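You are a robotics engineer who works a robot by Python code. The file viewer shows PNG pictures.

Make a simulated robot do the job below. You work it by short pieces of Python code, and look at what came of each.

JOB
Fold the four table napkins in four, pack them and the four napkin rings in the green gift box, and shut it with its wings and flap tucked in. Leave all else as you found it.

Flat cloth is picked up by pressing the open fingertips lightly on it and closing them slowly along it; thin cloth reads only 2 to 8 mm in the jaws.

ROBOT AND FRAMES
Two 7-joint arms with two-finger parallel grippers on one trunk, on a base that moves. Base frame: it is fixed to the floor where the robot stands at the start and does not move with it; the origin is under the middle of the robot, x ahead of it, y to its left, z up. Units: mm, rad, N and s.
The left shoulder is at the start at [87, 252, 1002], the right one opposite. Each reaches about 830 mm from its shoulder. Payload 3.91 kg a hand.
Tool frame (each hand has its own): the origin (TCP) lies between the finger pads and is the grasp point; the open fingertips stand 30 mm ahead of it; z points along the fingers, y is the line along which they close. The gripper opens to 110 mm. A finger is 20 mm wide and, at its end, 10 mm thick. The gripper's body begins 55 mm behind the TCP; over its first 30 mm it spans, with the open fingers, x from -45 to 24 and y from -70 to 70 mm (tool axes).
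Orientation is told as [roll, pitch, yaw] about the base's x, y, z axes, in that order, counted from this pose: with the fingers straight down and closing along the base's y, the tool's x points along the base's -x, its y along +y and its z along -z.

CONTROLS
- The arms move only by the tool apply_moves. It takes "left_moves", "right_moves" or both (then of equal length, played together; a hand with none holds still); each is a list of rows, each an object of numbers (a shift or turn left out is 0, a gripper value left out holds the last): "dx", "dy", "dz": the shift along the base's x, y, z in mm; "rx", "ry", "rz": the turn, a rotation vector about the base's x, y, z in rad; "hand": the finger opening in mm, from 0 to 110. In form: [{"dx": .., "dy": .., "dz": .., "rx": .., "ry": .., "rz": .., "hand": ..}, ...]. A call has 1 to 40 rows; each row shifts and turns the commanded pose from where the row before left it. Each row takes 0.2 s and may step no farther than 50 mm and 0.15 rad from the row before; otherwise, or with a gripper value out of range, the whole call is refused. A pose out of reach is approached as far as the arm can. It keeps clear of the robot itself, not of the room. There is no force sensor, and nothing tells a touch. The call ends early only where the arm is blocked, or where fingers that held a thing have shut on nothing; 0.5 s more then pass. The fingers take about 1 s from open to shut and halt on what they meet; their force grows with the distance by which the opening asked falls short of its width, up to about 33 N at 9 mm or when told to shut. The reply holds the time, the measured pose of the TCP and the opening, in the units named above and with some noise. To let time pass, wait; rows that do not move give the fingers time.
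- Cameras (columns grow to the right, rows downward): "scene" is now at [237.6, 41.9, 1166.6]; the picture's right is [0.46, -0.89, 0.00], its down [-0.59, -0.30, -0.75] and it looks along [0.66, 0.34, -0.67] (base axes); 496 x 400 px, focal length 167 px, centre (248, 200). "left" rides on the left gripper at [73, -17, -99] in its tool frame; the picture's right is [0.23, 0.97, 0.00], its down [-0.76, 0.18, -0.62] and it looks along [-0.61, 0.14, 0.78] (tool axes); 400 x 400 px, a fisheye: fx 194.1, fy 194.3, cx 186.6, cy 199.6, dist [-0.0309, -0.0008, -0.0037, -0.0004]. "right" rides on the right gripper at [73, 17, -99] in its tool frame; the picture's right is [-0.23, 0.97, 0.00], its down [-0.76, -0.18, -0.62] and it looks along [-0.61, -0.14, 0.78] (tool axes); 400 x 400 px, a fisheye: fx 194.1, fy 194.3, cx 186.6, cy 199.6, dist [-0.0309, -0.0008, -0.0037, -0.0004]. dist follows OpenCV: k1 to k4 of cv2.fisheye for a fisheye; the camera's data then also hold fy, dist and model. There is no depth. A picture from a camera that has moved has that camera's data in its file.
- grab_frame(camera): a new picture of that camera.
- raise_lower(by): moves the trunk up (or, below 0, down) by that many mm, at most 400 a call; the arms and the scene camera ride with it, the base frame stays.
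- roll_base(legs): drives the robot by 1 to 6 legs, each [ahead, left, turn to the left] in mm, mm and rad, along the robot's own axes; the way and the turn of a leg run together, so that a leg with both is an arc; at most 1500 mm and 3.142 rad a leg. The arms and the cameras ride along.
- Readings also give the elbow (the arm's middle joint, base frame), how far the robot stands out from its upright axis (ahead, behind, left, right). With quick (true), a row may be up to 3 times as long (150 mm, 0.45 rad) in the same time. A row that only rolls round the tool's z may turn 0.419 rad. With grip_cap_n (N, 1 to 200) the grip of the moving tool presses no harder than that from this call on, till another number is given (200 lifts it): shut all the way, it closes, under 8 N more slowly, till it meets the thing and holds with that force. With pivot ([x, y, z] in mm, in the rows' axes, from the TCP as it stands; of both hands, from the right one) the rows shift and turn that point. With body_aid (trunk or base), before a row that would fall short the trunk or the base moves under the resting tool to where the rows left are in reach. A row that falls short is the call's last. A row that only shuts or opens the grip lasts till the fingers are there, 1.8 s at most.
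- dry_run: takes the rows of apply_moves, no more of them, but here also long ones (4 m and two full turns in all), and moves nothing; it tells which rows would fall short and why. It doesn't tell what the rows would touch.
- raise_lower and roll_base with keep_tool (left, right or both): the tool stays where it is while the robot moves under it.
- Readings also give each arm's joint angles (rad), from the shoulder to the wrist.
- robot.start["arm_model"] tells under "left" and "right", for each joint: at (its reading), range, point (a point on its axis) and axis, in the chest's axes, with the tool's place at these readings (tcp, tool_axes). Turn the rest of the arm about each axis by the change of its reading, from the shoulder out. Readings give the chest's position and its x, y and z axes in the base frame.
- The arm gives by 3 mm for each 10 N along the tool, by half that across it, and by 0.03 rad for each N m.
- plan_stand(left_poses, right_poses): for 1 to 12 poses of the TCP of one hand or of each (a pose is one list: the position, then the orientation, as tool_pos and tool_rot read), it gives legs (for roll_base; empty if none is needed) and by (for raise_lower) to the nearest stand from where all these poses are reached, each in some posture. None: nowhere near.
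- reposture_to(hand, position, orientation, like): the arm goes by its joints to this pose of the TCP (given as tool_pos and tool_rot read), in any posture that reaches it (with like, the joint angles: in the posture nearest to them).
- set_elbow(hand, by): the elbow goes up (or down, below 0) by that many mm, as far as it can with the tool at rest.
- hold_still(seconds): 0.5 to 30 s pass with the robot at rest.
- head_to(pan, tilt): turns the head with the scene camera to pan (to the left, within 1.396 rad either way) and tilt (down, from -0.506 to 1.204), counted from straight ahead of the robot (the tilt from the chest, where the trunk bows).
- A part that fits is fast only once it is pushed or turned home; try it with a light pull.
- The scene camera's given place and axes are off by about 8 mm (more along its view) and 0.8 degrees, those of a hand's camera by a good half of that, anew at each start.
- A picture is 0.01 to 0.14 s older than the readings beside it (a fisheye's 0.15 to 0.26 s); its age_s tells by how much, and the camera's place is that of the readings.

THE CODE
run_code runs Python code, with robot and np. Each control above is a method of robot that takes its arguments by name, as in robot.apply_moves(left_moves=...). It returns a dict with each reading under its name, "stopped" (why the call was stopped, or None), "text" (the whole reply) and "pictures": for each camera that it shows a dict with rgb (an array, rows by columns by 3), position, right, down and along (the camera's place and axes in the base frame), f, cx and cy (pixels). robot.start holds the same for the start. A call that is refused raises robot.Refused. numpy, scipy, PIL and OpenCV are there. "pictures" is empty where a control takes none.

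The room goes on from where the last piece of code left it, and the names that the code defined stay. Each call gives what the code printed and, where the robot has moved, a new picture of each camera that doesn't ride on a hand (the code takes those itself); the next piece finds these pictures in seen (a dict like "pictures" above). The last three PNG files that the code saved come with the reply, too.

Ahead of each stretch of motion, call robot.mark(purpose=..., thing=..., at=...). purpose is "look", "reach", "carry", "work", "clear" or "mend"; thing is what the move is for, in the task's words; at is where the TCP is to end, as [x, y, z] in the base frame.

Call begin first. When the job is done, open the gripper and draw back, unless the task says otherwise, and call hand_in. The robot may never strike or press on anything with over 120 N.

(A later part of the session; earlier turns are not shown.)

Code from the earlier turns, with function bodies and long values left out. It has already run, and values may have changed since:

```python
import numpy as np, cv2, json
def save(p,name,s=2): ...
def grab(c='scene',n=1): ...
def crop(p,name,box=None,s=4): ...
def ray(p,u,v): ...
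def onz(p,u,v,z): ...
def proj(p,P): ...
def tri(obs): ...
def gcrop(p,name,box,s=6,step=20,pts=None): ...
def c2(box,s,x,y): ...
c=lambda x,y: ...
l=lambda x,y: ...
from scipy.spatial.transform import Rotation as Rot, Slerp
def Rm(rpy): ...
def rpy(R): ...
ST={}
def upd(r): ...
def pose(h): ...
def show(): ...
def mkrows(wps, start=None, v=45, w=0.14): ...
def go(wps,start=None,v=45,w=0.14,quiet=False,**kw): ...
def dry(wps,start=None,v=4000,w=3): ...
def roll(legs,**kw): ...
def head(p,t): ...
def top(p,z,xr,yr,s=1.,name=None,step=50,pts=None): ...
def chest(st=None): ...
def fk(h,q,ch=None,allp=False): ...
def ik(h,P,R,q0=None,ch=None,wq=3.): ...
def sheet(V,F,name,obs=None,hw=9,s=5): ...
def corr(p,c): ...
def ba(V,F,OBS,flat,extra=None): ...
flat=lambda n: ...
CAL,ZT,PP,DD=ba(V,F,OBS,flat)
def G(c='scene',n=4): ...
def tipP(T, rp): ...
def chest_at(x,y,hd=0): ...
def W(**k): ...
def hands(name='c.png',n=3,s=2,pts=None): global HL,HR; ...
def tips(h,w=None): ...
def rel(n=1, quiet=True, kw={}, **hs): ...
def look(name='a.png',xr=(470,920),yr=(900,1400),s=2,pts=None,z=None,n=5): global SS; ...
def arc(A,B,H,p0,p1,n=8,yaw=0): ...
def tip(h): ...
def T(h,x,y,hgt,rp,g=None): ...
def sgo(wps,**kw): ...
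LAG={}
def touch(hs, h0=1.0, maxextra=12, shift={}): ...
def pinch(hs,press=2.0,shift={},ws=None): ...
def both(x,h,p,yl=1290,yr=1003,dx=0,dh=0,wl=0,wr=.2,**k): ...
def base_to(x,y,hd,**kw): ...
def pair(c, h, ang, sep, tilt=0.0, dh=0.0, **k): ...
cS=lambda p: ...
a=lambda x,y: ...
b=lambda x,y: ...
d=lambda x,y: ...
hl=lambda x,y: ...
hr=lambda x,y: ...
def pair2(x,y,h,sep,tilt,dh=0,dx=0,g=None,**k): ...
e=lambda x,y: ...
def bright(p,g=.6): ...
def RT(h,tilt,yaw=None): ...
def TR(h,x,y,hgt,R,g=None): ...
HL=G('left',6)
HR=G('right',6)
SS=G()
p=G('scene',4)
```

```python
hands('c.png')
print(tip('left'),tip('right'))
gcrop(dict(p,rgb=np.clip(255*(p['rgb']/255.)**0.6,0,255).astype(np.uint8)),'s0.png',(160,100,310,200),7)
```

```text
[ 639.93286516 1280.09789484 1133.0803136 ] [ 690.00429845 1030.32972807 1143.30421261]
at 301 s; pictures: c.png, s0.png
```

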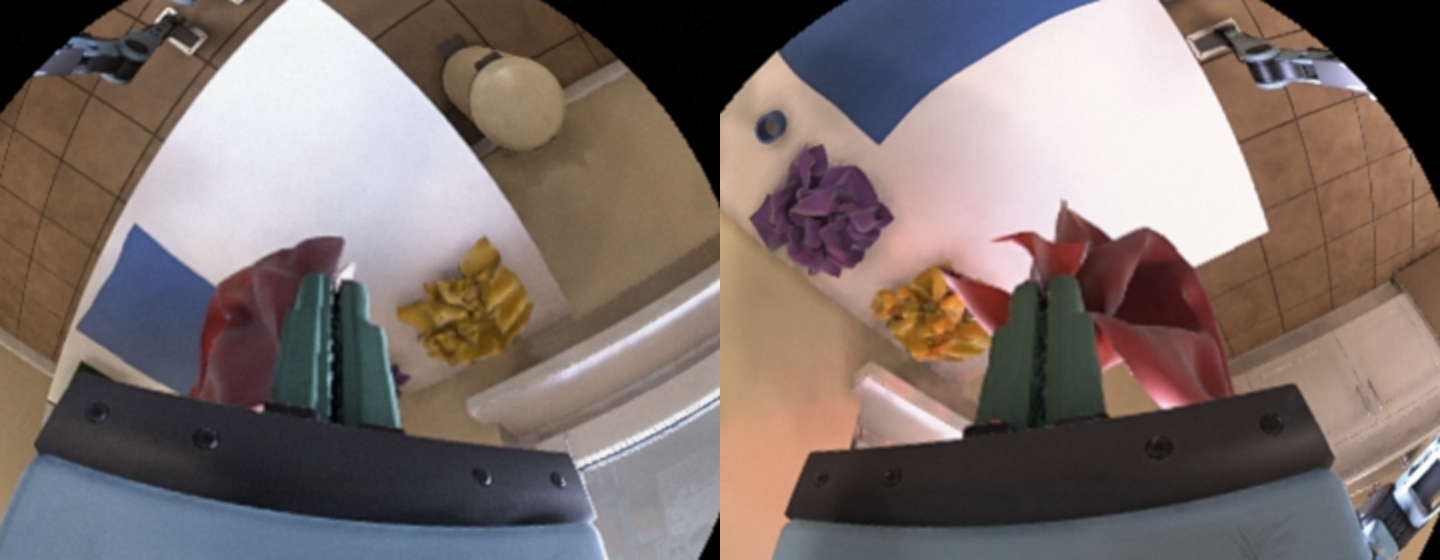

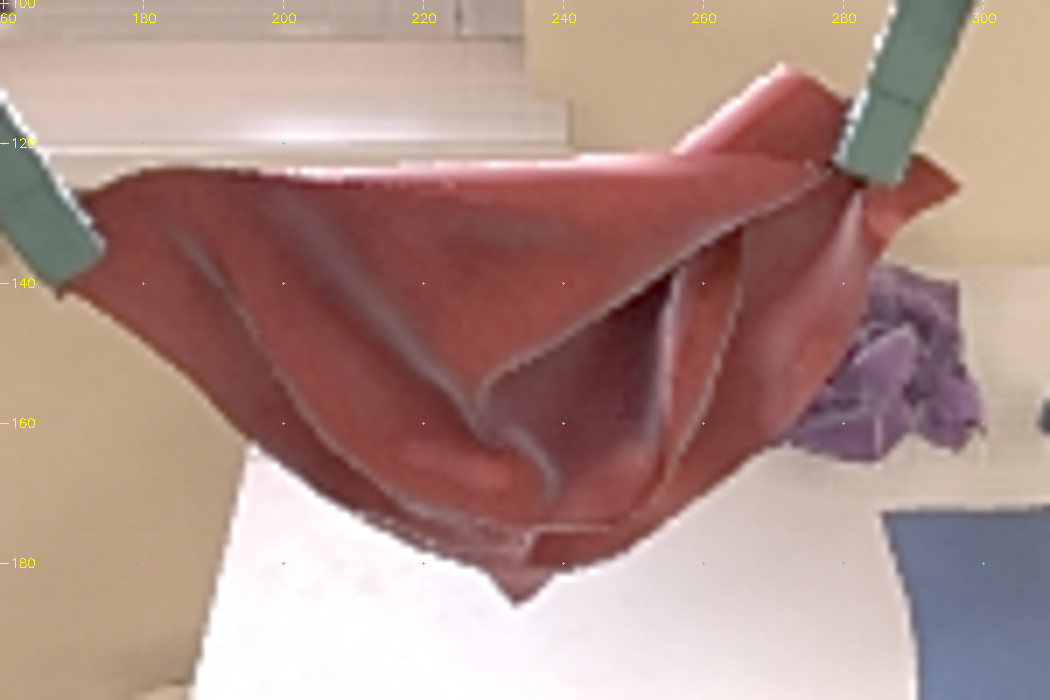

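```python
print([onz(p,234,186,ZT+h).round() for h in (40,70,100)])
robot.mark(purpose='mend',thing='red napkin',at=[790,1030,ZT+45])
wp=[W(left=T('left',560,1280,290,[0,-.2,-1.0]),right=T('right',590,1022,290,[0,-.2,1.2])),
    W(left=T('left',610,1280,210,[0,-.2,-1.0]),right=T('right',635,1022,210,[0,-.2,1.2]),v=35),
    W(left=T('left',720,1280,110,[0,-.2,-.9]),right=T('right',740,1022,110,[0,-.2,1.2]),v=35),
    W(left=T('left',800,1280,30,[0,-.25,-.8]),right=T('right',820,1022,18,[0,-.25,1.2]),v=35)]
sgo(wp)
look('a.png',(470,920),(900,1400))
```

```text
[array([ 753., 1166.,  835.]), array([ 727., 1163.,  865.]), array([ 701., 1160.,  895.])]
left [794.8, 1285.2, 853.1] [-0.003, -0.253, -0.803] w 2.3 q [1.679, 0.487, -1.461, 1.182, 1.37, -1.19, -0.11] elb [510.9, 1493.1, 1083.9]
right [818.8, 1016.4, 849.6] [0.004, -0.249, 1.203] w 2.7 q [1.777, 0.182, -1.649, 0.766, 1.674, -1.15, -0.66] elb [537.0, 829.9, 1103.1]
base [159.5, 1115.3, -0.006] chest [195.0, 1114.4, 1179.0] trunk [-432.0, 82.0] stop None t 304.6
at 305 s; pictures: scene, a.png
```

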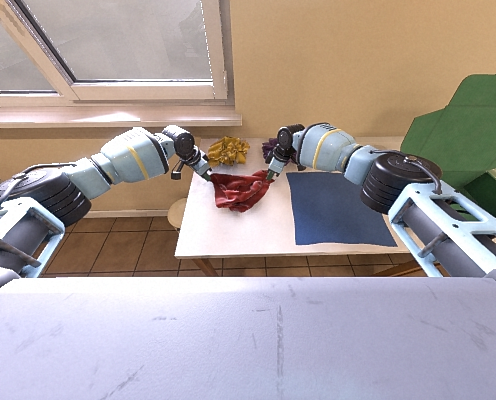

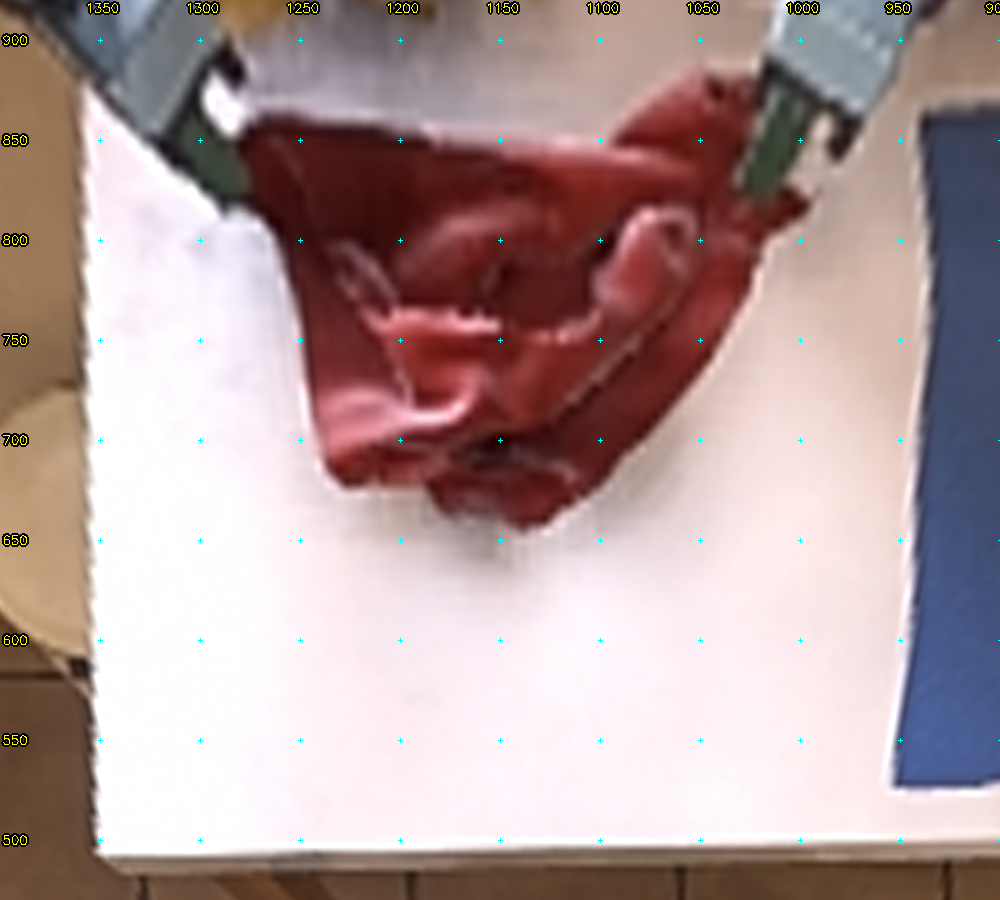

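```python
robot.mark(purpose='mend',thing='red napkin',at=[760,1030,ZT+360])
wp=[W(left=T('left',765,1290,330,[0,-.2,-.8]),right=T('right',780,1018,330,[0,-.2,1.2]),v=40)]
sgo(wp)
robot.hold_still(seconds=0.5)
p=G('scene',4); gcrop(dict(p,rgb=np.clip(255*(p['rgb']/255.)**0.6,0,255).astype(np.uint8)),'s0.png',(160,80,310,200),7)
hands('c.png')
```

```text
left [761.1, 1292.4, 1154.3] [-0.005, -0.204, -0.806] w 2.3 q [2.133, 0.52, -1.311, 1.283, 1.621, -1.731, -0.009] elb [513.0, 1505.0, 1229.1]
right [776.8, 1013.8, 1162.8] [0.0, -0.215, 1.202] w 2.7 q [2.274, 0.283, -1.555, 1.009, 1.861, -1.614, -0.445] elb [524.0, 795.9, 1271.0]
base [159.4, 1115.3, -0.006] chest [194.0, 1114.0, 1181.1] trunk [-432.0, 82.0] stop None t 306.8
at 308 s; pictures: scene, s0.png, c.png
```

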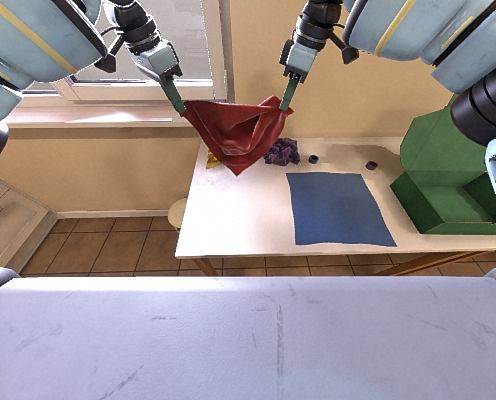

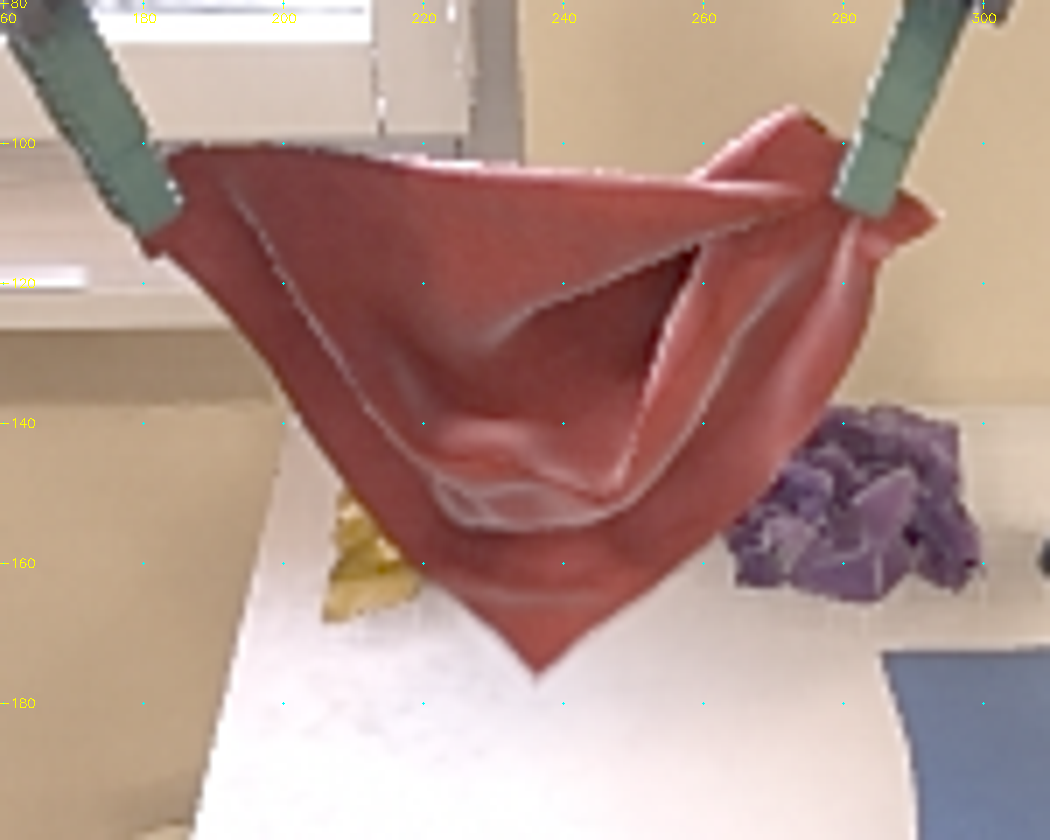

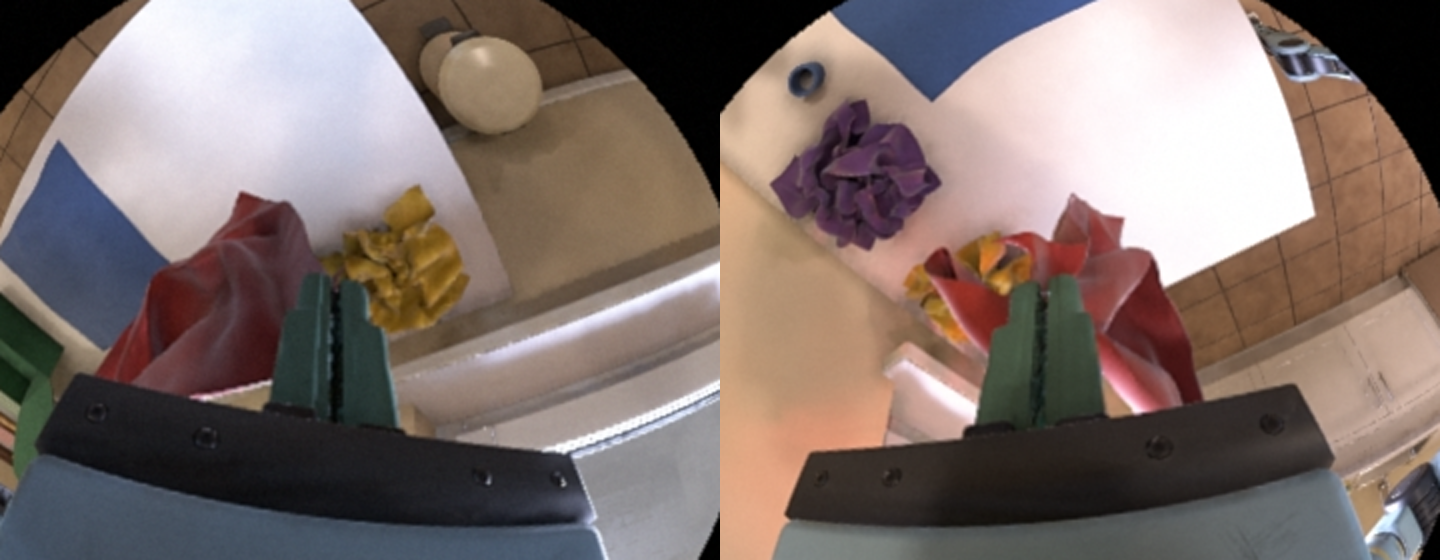

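```python
print(tri([(HL,141.3,116.3),(HR,196.8,117.3),(p,236.3,176.3)]))
print(tip('left'),tip('right'))
```

```text
(array([ 792.24762696, 1138.57573323,  838.17205385]), [array([6.2, 4.8]), array([8.7, 2.7]), array([4.9, 1.8])])
[ 765.1998168  1287.91103736 1124.92244536] [ 779.10730733 1019.77007081 1133.49070817]
at 308 s; pictures: none, as the robot has not moved
```

```python
robot.mark(purpose='mend',thing='red napkin',at=[815,1020,ZT+45])
wp=[W(left=T('left',520,1290,330,[0,0,-.8]),right=T('right',525,1018,330,[0,0,1.2])),
    W(left=T('left',455,1290,290,[0,.15,-.8]),right=T('right',460,1018,290,[0,.15,1.2])),
    W(left=T('left',460,1290,200,[0,.15,-.8]),right=T('right',465,1018,200,[0,.15,1.2])),
    W(left=T('left',600,1290,150,[0,0,-.8]),right=T('right',608,1018,150,[0,0,1.2]),v=35),
    W(left=T('left',730,1290,80,[0,-.15,-.8]),right=T('right',745,1018,80,[0,-.15,1.2]),v=35),
    W(left=T('left',815,1290,30,[0,-.28,-.8]),right=T('right',828,1018,18,[0,-.28,1.2]),v=35)]
sgo(wp)
look('a.png',(470,920),(900,1400));
```

```text
left [809.2, 1294.5, 854.9] [0.002, -0.276, -0.794] w 2.3 q [1.735, 0.478, -1.562, 1.115, 1.464, -1.114, -0.154] elb [516.0, 1491.1, 1099.0]
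right [825.2, 1012.5, 852.1] [0.002, -0.275, 1.203] w 2.7 q [1.785, 0.18, -1.677, 0.735, 1.733, -1.122, -0.703] elb [538.1, 830.0, 1106.1]
base [159.5, 1115.3, -0.006] chest [194.8, 1114.3, 1179.7] trunk [-432.0, 82.0] stop None t 313.7
at 314 s; pictures: scene, a.png
```

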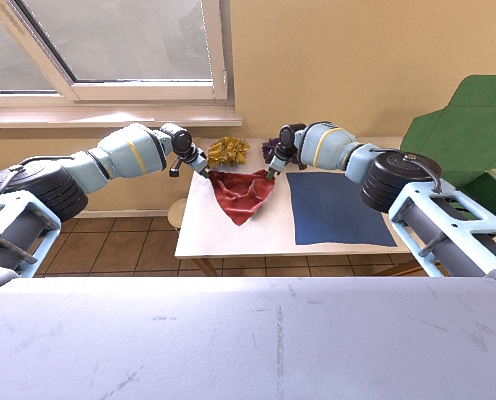

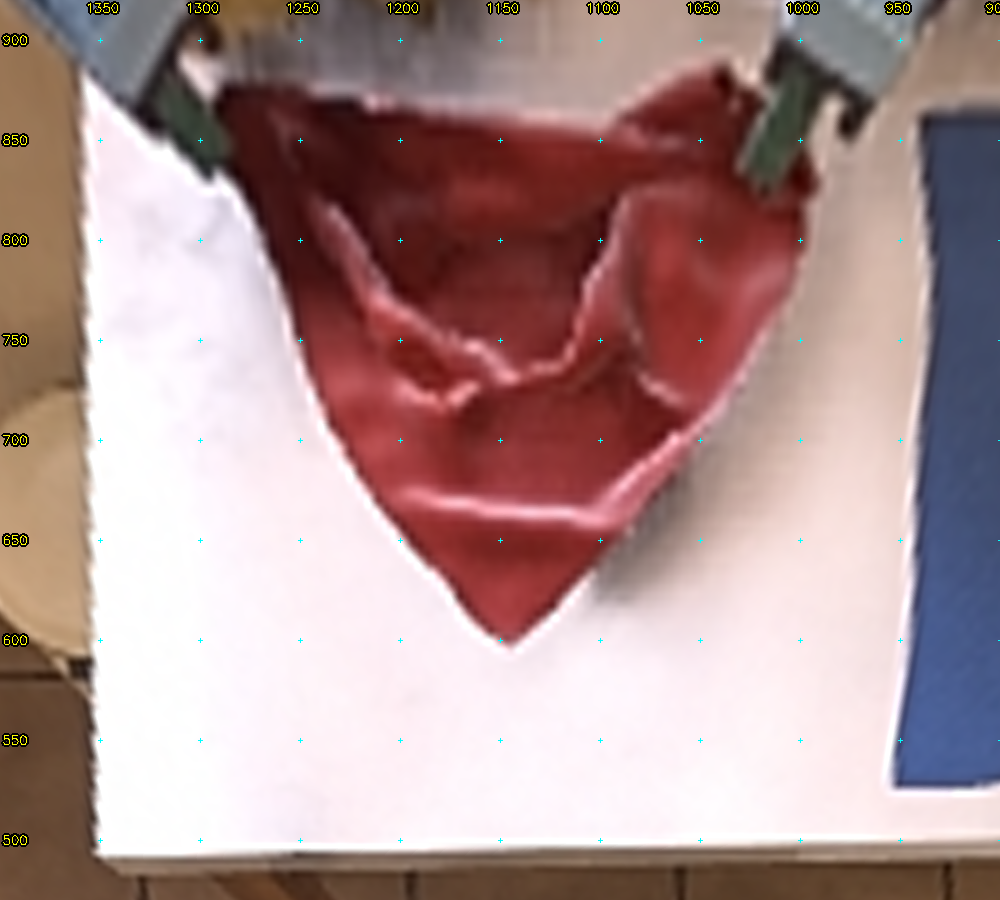

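```python
robot.mark(purpose='reach',thing='corner of the red napkin',at=[626,1153,ZT+35])
wp=[W(right=T('right',828,1018,18,[0,-.28,1.2],40),n=3),
    W(right=T('right',815,1015,85,[0,-.2,1.1],50)),
    W(right=T('right',700,1090,110,[0,0,0.0],56),w=.3),
    W(right=T('right',622,1150,70,[0,0,-0.89],56),w=.3)]
sgo(wp)
robot.hold_still(seconds=0.5)
HR=G('right',3); top(HR,ZT+2,(540,760),(1030,1270),3,'b.png',step=20)
look('a.png',(470,920),(900,1400)); gcrop(HR,'c.png',(60,20,340,260),3)
```

```text
Traceback (most recent call last):
  File "code86", line 6, in <module>
    sgo(wp)
    ~~~^^^^
  File "code23", line 6, in sgo
    return go(wps,**kw)
  File "code5", line 42, in go
    r=upd(robot.apply_moves(**{h+'_moves':x[i:i+40] for h,x in rows.items()},**kw))
          ~~~~~~~~~~~~~~~~~^^^^^^^^^^^^^^^^^^^^^^^^^^^^^^^^^^^^^^^^^^^^^^^^^^^^^^^
Refused: row 6 steps farther than a row can; nothing moved
at 314 s; pictures: scene
```

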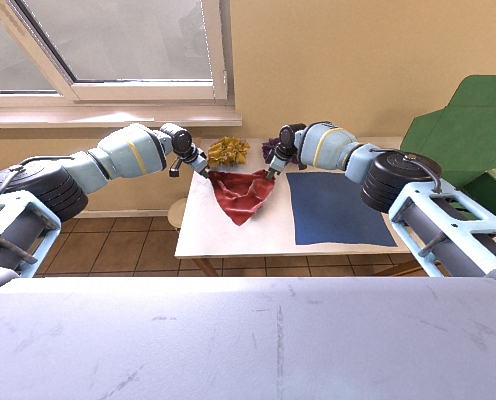

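```python
wp=[W(right=T('right',828,1018,18,[0,-.28,1.2],40),n=3),
    W(right=T('right',815,1015,85,[0,-.2,1.0],50)),
    W(right=T('right',700,1090,110,[0,0,0.0],56)),
    W(right=T('right',622,1150,70,[0,0,-0.89],56))]
sgo(wp)
robot.hold_still(seconds=0.5)
HR=G('right',3); top(HR,ZT+2,(540,760),(1030,1270),3,'b.png',step=20)
look('a.png',(470,920),(900,1400)); gcrop(HR,'c.png',(60,20,340,260),3)
```

```text
left [809.3, 1297.9, 854.0] [0.007, -0.27, -0.789] w 2.3 q [1.737, 0.482, -1.564, 1.115, 1.457, -1.115, -0.145] elb [516.2, 1492.0, 1098.1]
right [622.5, 1146.4, 902.9] [-0.009, 0.007, -0.901] w 55.5 q [2.059, 0.073, -1.915, 1.51, 1.693, -1.243, 2.295] elb [546.2, 864.1, 1189.0]
base [159.5, 1115.3, -0.006] chest [194.8, 1114.4, 1179.3] trunk [-432.0, 82.0] stop None t 318.1
at 319 s; pictures: scene, b.png, a.png, c.png
```

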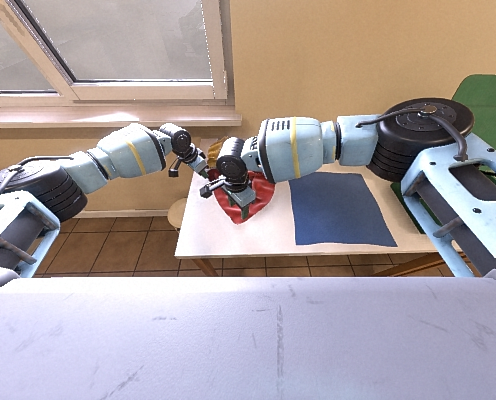

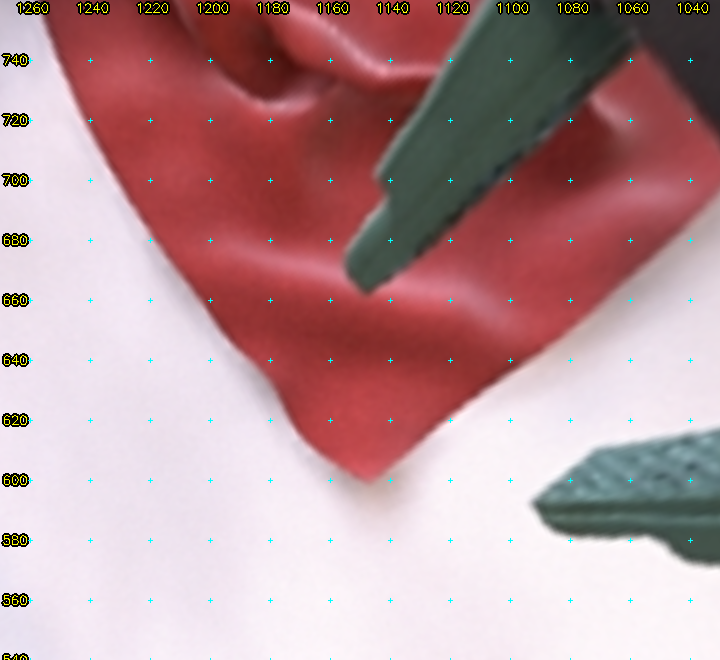

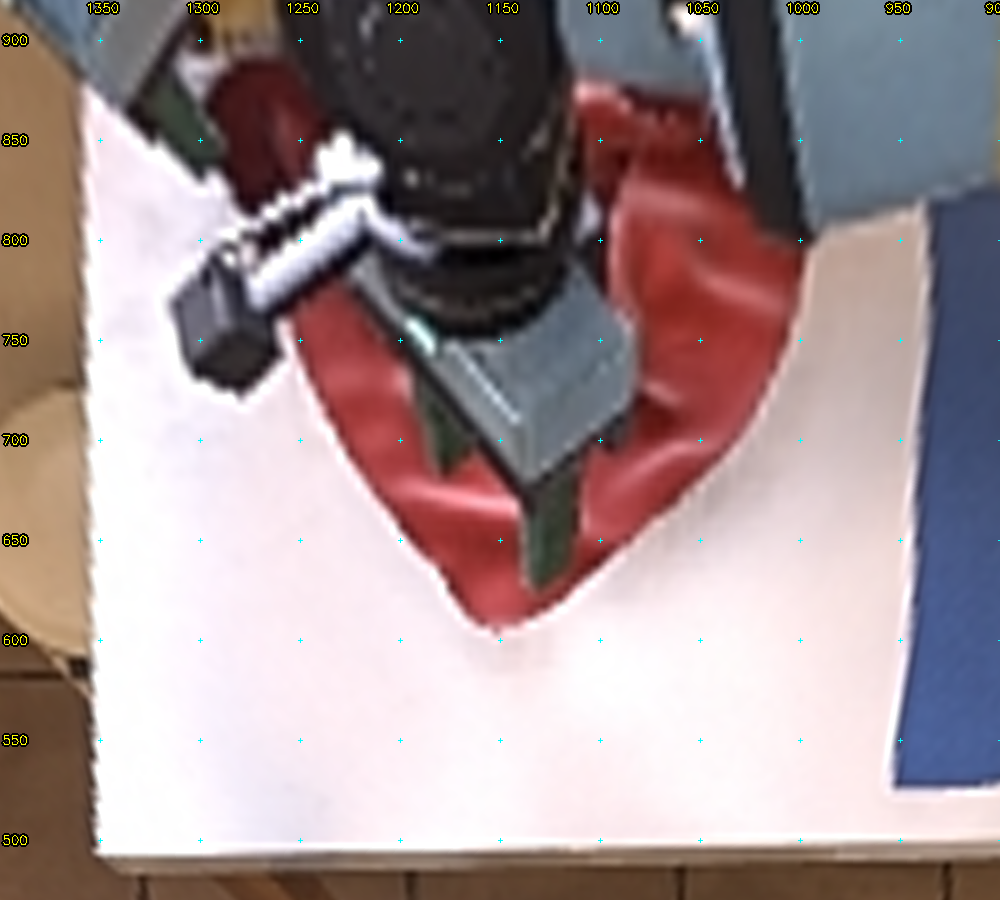

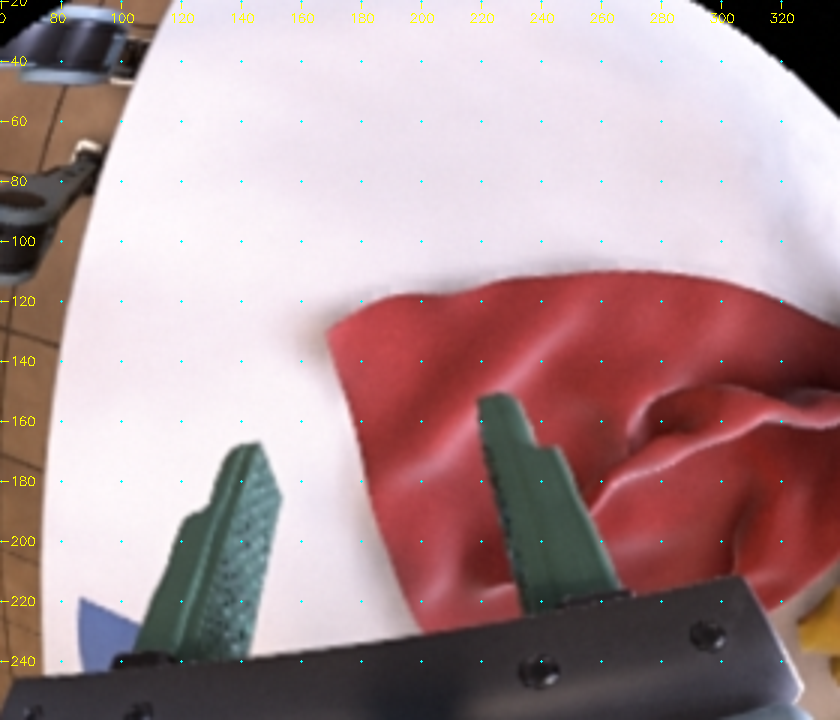

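```python
robot.mark(purpose='reach',thing='corner of the red napkin',at=[629,1158,ZT+35])
sgo([W(right=T('right',629,1158,16,[0,0,-0.89],56))],quiet=True)
touch(['right']); pinch(['right'],3)
hands('c.png')
```

```text
lag {'right': np.float64(2.1)} tip h {'right': np.float64(9.6)} extra 0
w {'right': 8.7} None
at 324 s; pictures: scene, c.png
```

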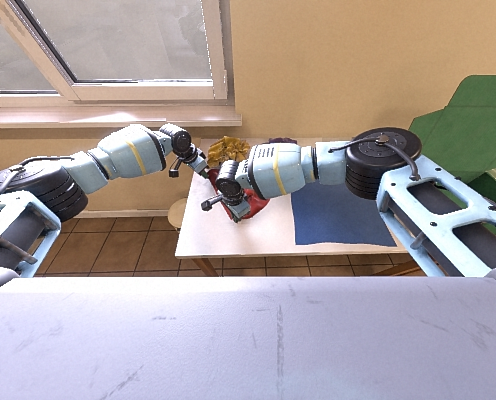

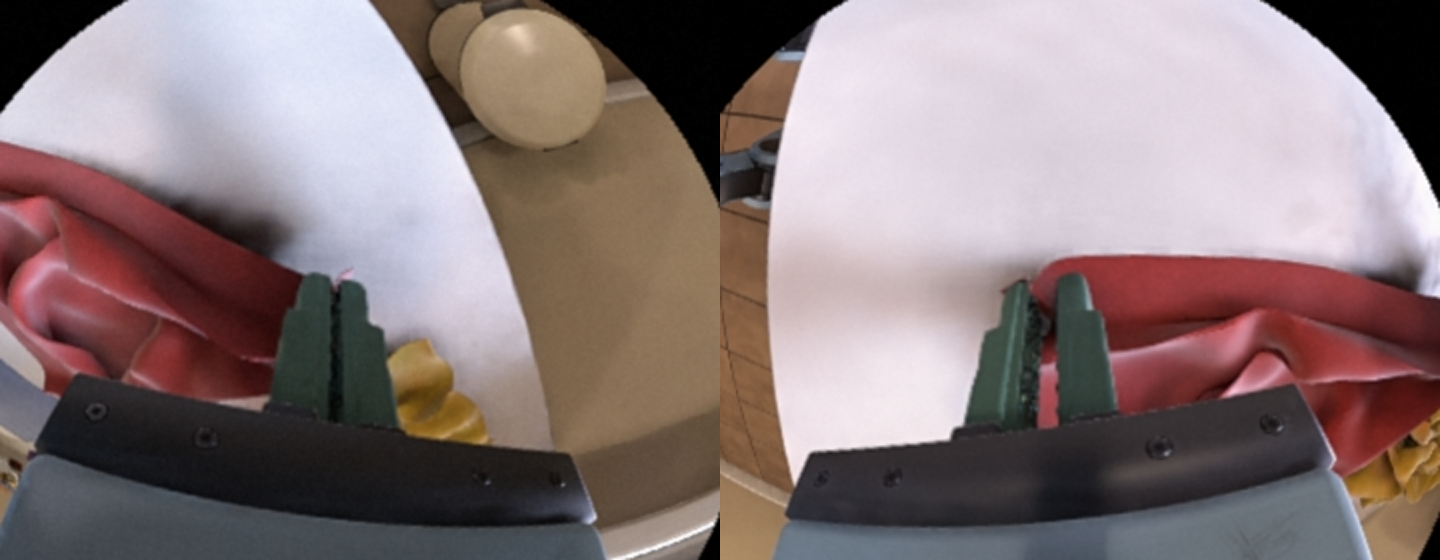

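```python
robot.mark(purpose='work',thing='red napkin',at=[580,1005,ZT+390])
sgo([W(right=T('right',629,1156,40,[0,0,-0.85]),n=2)],quiet=True); print(ST['right_grip_width'])
if ST['right_grip_width']>0.8:
    sgo([W(left=T('left',720,1295,200,[0,-.1,-.35]),right=T('right',610,1060,200,[0,0,-.4])),
     W(left=T('left',590,1292,355,[0,0,.23]),right=T('right',590,1006,355,[0,0,0]))])
robot.hold_still(seconds=0.5)
p=G('scene',4); gcrop(dict(p,rgb=np.clip(255*(p['rgb']/255.)**0.6,0,255).astype(np.uint8)),'s0.png',(140,90,330,250),5)
hands('c.png')
```

```text
2.3
left [587.7, 1279.3, 1179.8] [-0.049, 0.003, 0.204] w 3.0 q [2.389, 0.709, -1.473, 1.871, 1.998, -1.768, 1.445] elb [464.2, 1558.0, 1282.9]
right [587.4, 1018.1, 1189.7] [0.059, -0.004, 0.018] w 3.0 q [2.477, 0.508, -1.562, 1.766, 2.066, -1.67, 1.278] elb [478.9, 725.0, 1317.8]
base [159.4, 1115.3, -0.006] chest [194.8, 1114.1, 1179.2] trunk [-432.0, 82.0] stop None t 327.3
at 331 s; pictures: scene, s0.png, c.png
```

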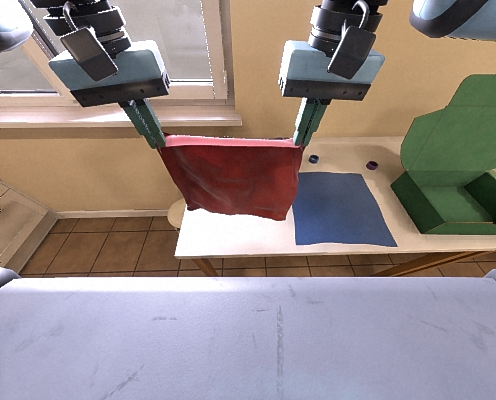

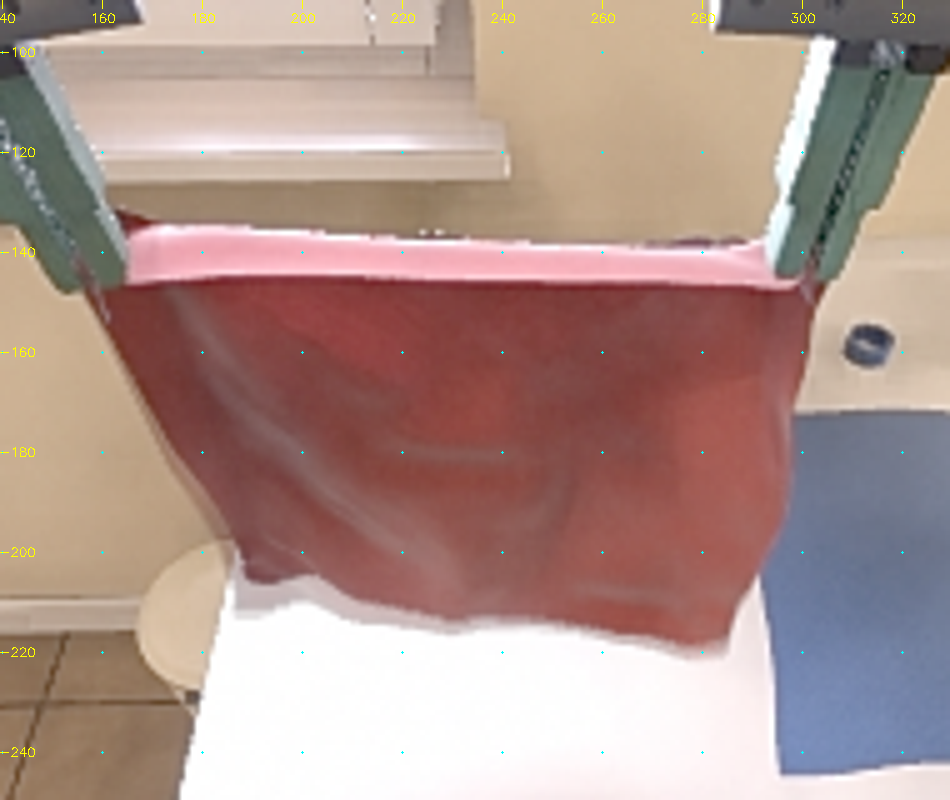

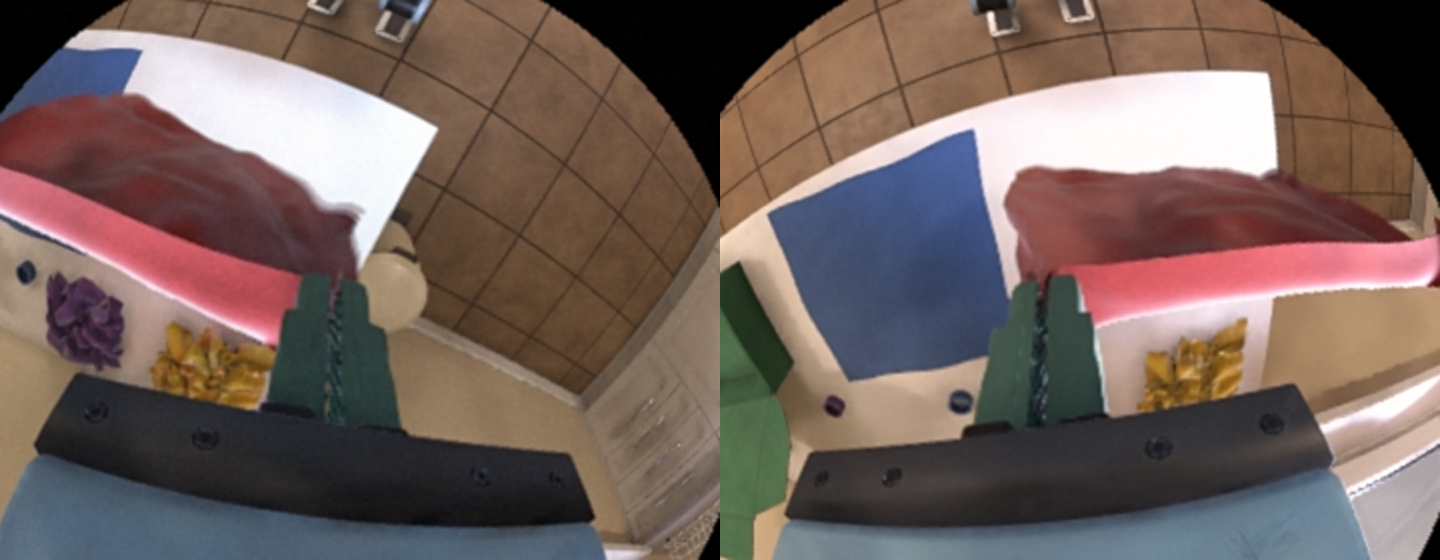

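```python
CMD={}
_go=go
def go(wps,start=None,v=45,w=0.14,quiet=False,cmd=True,**kw):
    # follows the commanded pose, so that a lag under load does not add up
    if start is None and cmd:
        start={h:CMD[h] for h in CMD if np.linalg.norm(CMD[h][0]-pose(h)[0])<30}
    rows,cur=mkrows(wps,start,v,w); N=len(next(iter(rows.values())))
    for i in range(0,N,40):
        r=upd(robot.apply_moves(**{h+'_moves':x[i:i+40] for h,x in rows.items()},**kw))
        if r['stopped']: print('STOPPED',r['stopped']); CMD.clear(); break
    else:
        for h in rows: CMD[h]=(np.array(cur[h][0]),np.array(cur[h][1]))
    if not quiet: show()
    return r
_rel=rel
def rel(n=1,quiet=True,kw={},**hs):
    r=_rel(n,quiet,kw,**hs)
    for h,t in hs.items():
        t=list(t)+[0]*(6-len(t))
        if h in CMD: CMD[h]=(CMD[h][0]+np.array(t[:3],float),Rot.from_rotvec(t[3:6]).as_matrix()@CMD[h][1])
    if r['stopped']: CMD.clear()
    return r
_pinch=pinch
def pinch(hs,press=2.0,shift={},ws=None):
    for h in hs:
        if h in CMD: CMD[h]=(CMD[h][0]+np.r_[np.array(shift.get(h,(0,0)),float)*0.98,LAG[h]-press],CMD[h][1])
    _pinch(hs,press,shift,ws)
def roll(legs,**kw):
    CMD.clear(); r=upd(robot.roll_base(legs=legs,**kw)); show(); return r
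CMD['left']=(T('left',590,1292,355,[0,0,.23])[0],Rm([0,0,.23])); CMD['right']=(T('right',590,1006,355,[0,0,0])[0],Rm([0,0,0]))
def bo(x,h,p,yc=1149,sep=254,wl=.23,wr=0,dx=0,dh=0,g=None,**k):
    def Rr(w): return Rot.from_rotvec([0,p,0]).as_matrix()@Rm([0,0,w])
    return W(left=TR('left',x,yc+sep/2,h,Rr(wl),g),right=TR('right',x+dx,yc-sep/2,h+dh,Rr(wr),g),**k)
robot.mark(purpose='work',thing='red napkin',at=[595,1022,ZT+200])
sgo([bo(520,350,0),bo(450,320,.15),bo(455,245,.15),bo(520,205,.1,v=35),bo(595,168,0,v=30)])
robot.hold_still(seconds=0.5)
look('a.png',(400,800),(900,1400)); hands('c.png')
```

```text
left [594.0, 1272.3, 993.2] [-0.016, 0.002, 0.227] w 2.3 q [2.103, 0.726, -1.682, 2.03, 1.646, -1.487, 1.527] elb [483.0, 1563.0, 1202.0]
right [594.3, 1025.5, 1002.2] [0.016, -0.002, 0.012] w 2.3 q [2.229, 0.49, -1.801, 1.927, 1.745, -1.377, 1.377] elb [511.0, 729.0, 1241.0]
base [159.5, 1115.3, -0.006] chest [195.1, 1114.3, 1179.2] trunk [-432.0, 82.0] stop None t 333.4
at 334 s; pictures: scene, a.png, c.png
```

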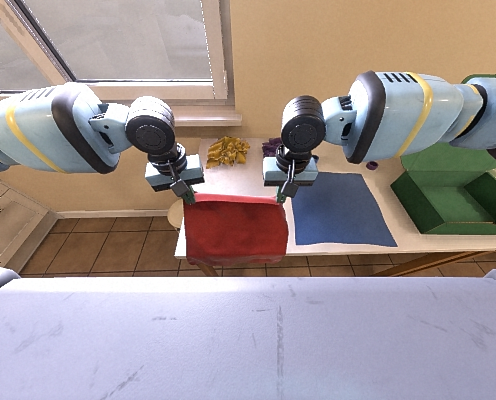

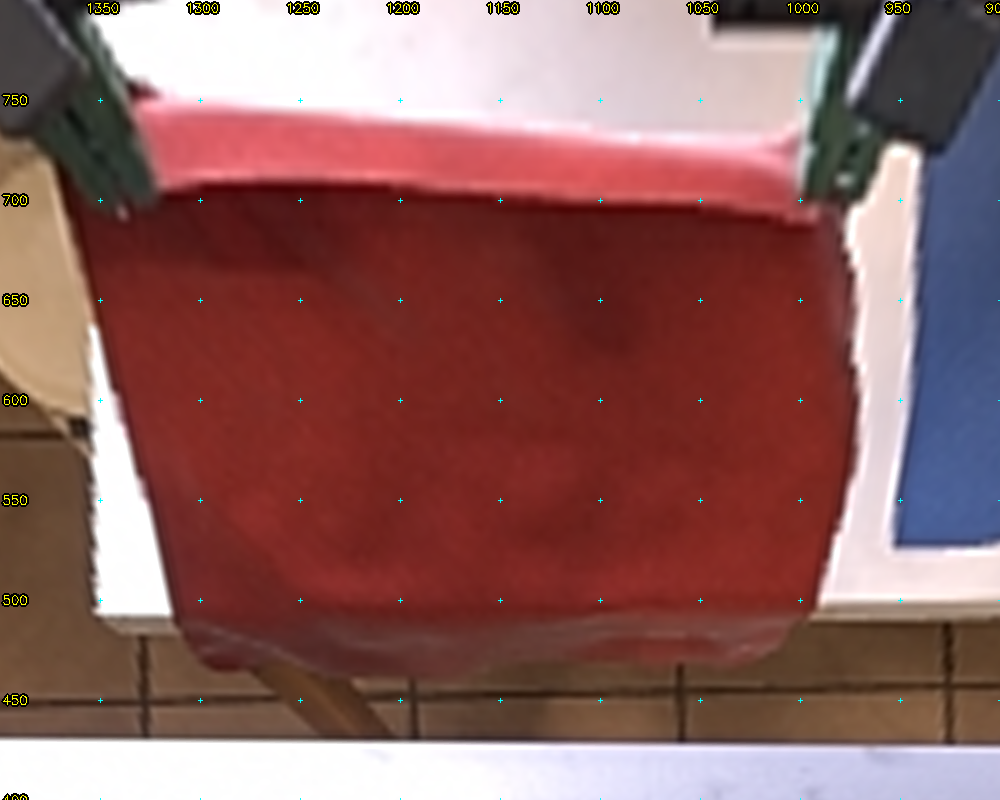

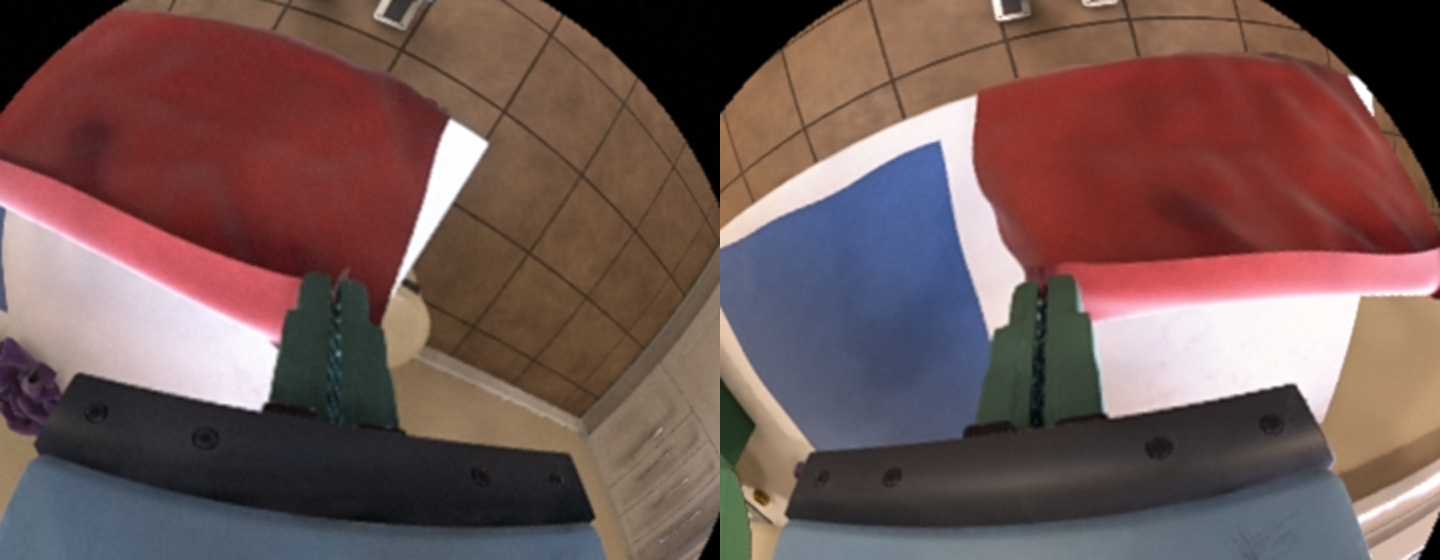

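```python
robot.mark(purpose='work',thing='red napkin, first fold',at=[478,1023,ZT+45])
k=dict(sep=251)
sgo([bo(614,167,0,v=25,**k)],quiet=True)
look('b.png',(400,800),(900,1400))
sgo([bo(590,150,0,v=30,**k),bo(560,118,0,v=30,**k),bo(520,72,0.05,v=30,**k),bo(495,34,0.1,v=25,**k),bo(482,16,0.1,v=20,**k)])
robot.hold_still(seconds=0.5)
look('a.png',(400,800),(900,1400)); hands('c.png')
```

```text
left [484.6, 1271.0, 841.9] [0.01, 0.091, 0.227] w 2.3 q [1.82, 0.738, -1.901, 2.244, 1.293, -1.302, 1.782] elb [477.0, 1567.0, 1119.9]
right [485.4, 1025.4, 850.5] [0.016, 0.098, 0.012] w 2.3 q [1.958, 0.463, -1.998, 2.149, 1.41, -1.19, 1.682] elb [521.0, 735.9, 1153.1]
base [159.5, 1115.3, -0.006] chest [195.0, 1114.1, 1179.0] trunk [-432.0, 82.0] stop None t 338.1
at 339 s; pictures: scene, b.png, a.png, c.png
```

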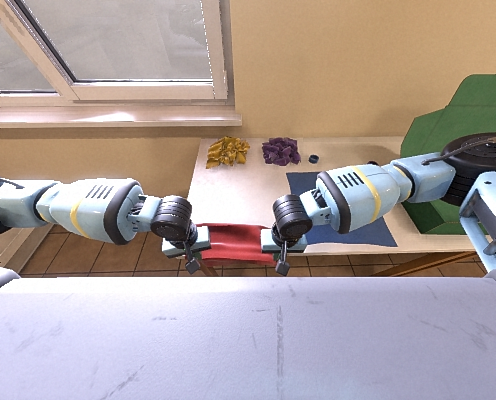

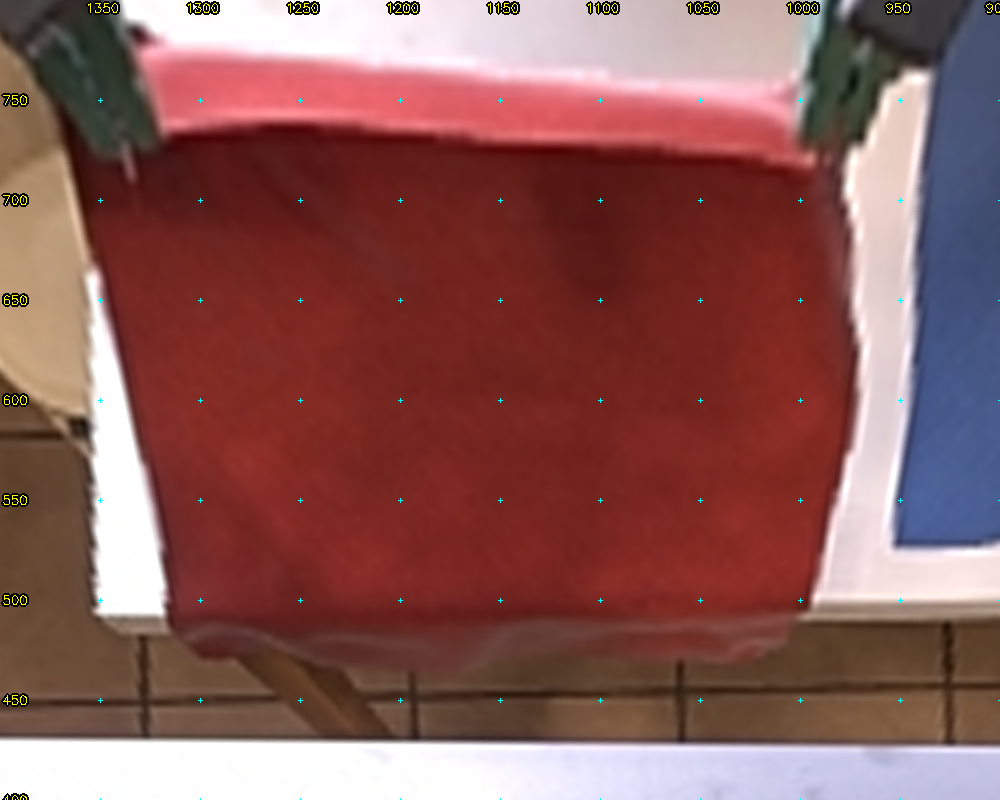

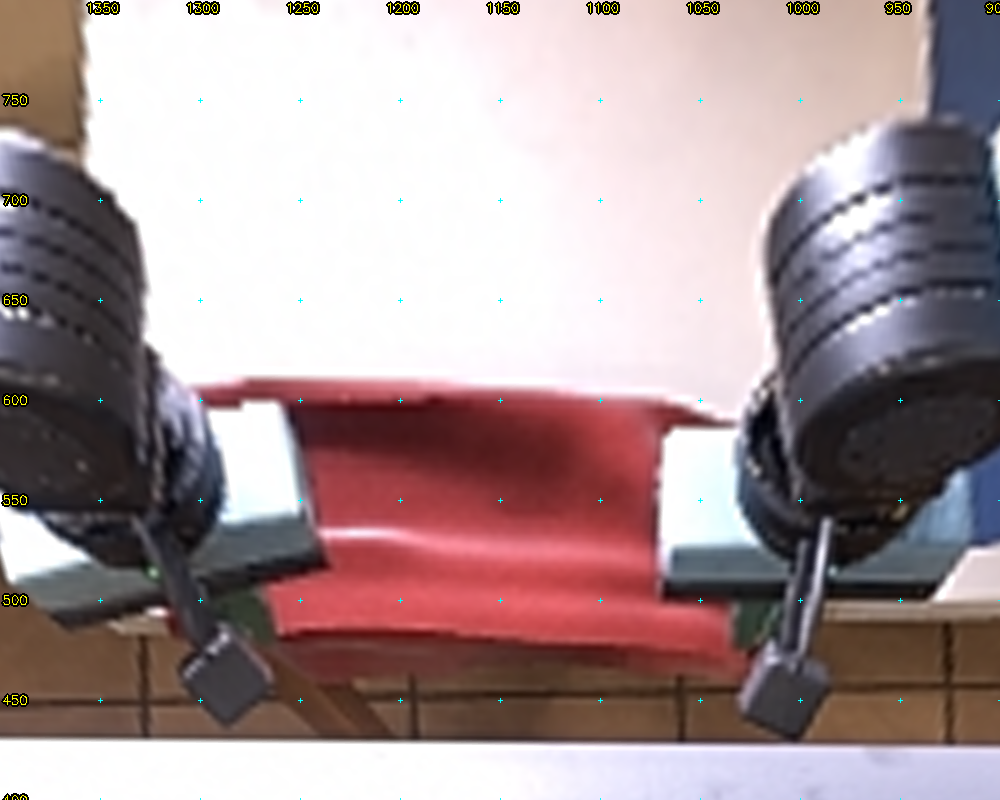

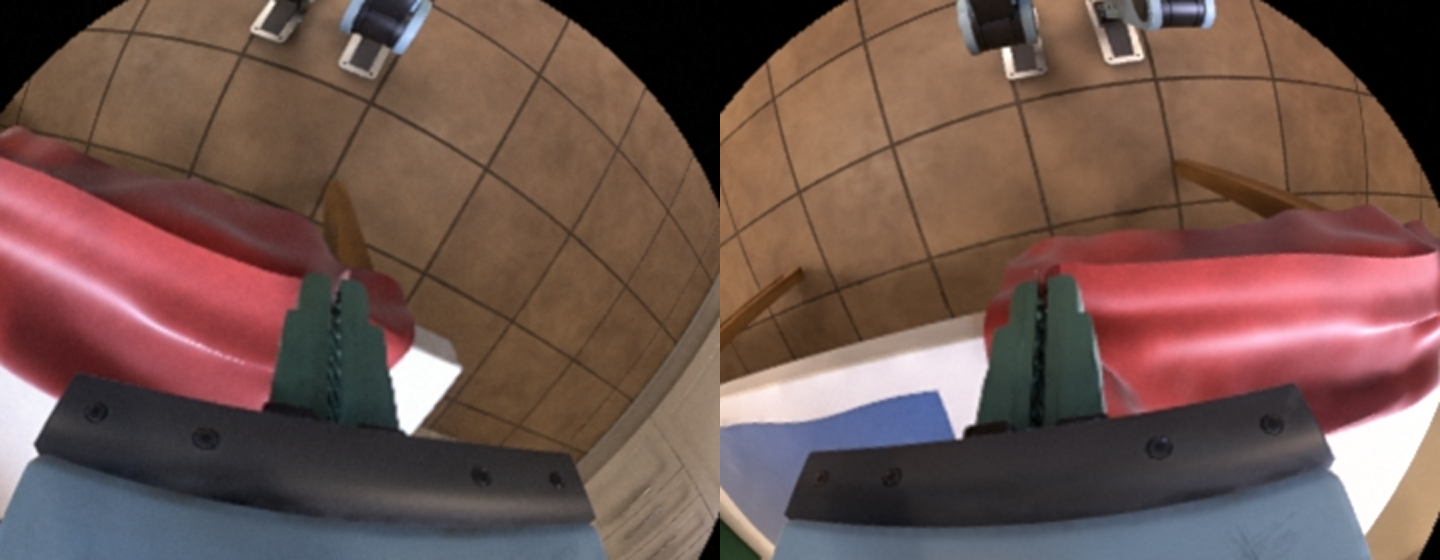

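```python
def gam(p,g=.6): return dict(p,rgb=np.clip(255*(p['rgb']/255.)**g,0,255).astype(np.uint8))
gcrop(gam(HL),'b.png',(0,40,260,220),4); gcrop(gam(HR),'c.png',(140,80,400,260),4); gcrop(gam(SS),'s0.png',(170,210,310,280),7,step=10)
print(SS['position'],HL['position'],HR['position'])
```

```text
[ 322.85312868 1116.18163315 1336.96325435] [ 427.39243834 1238.41648737  949.93383761] [ 420.82666704 1041.65859389  955.35056382]
at 339 s; pictures: b.png, c.png, s0.png
```

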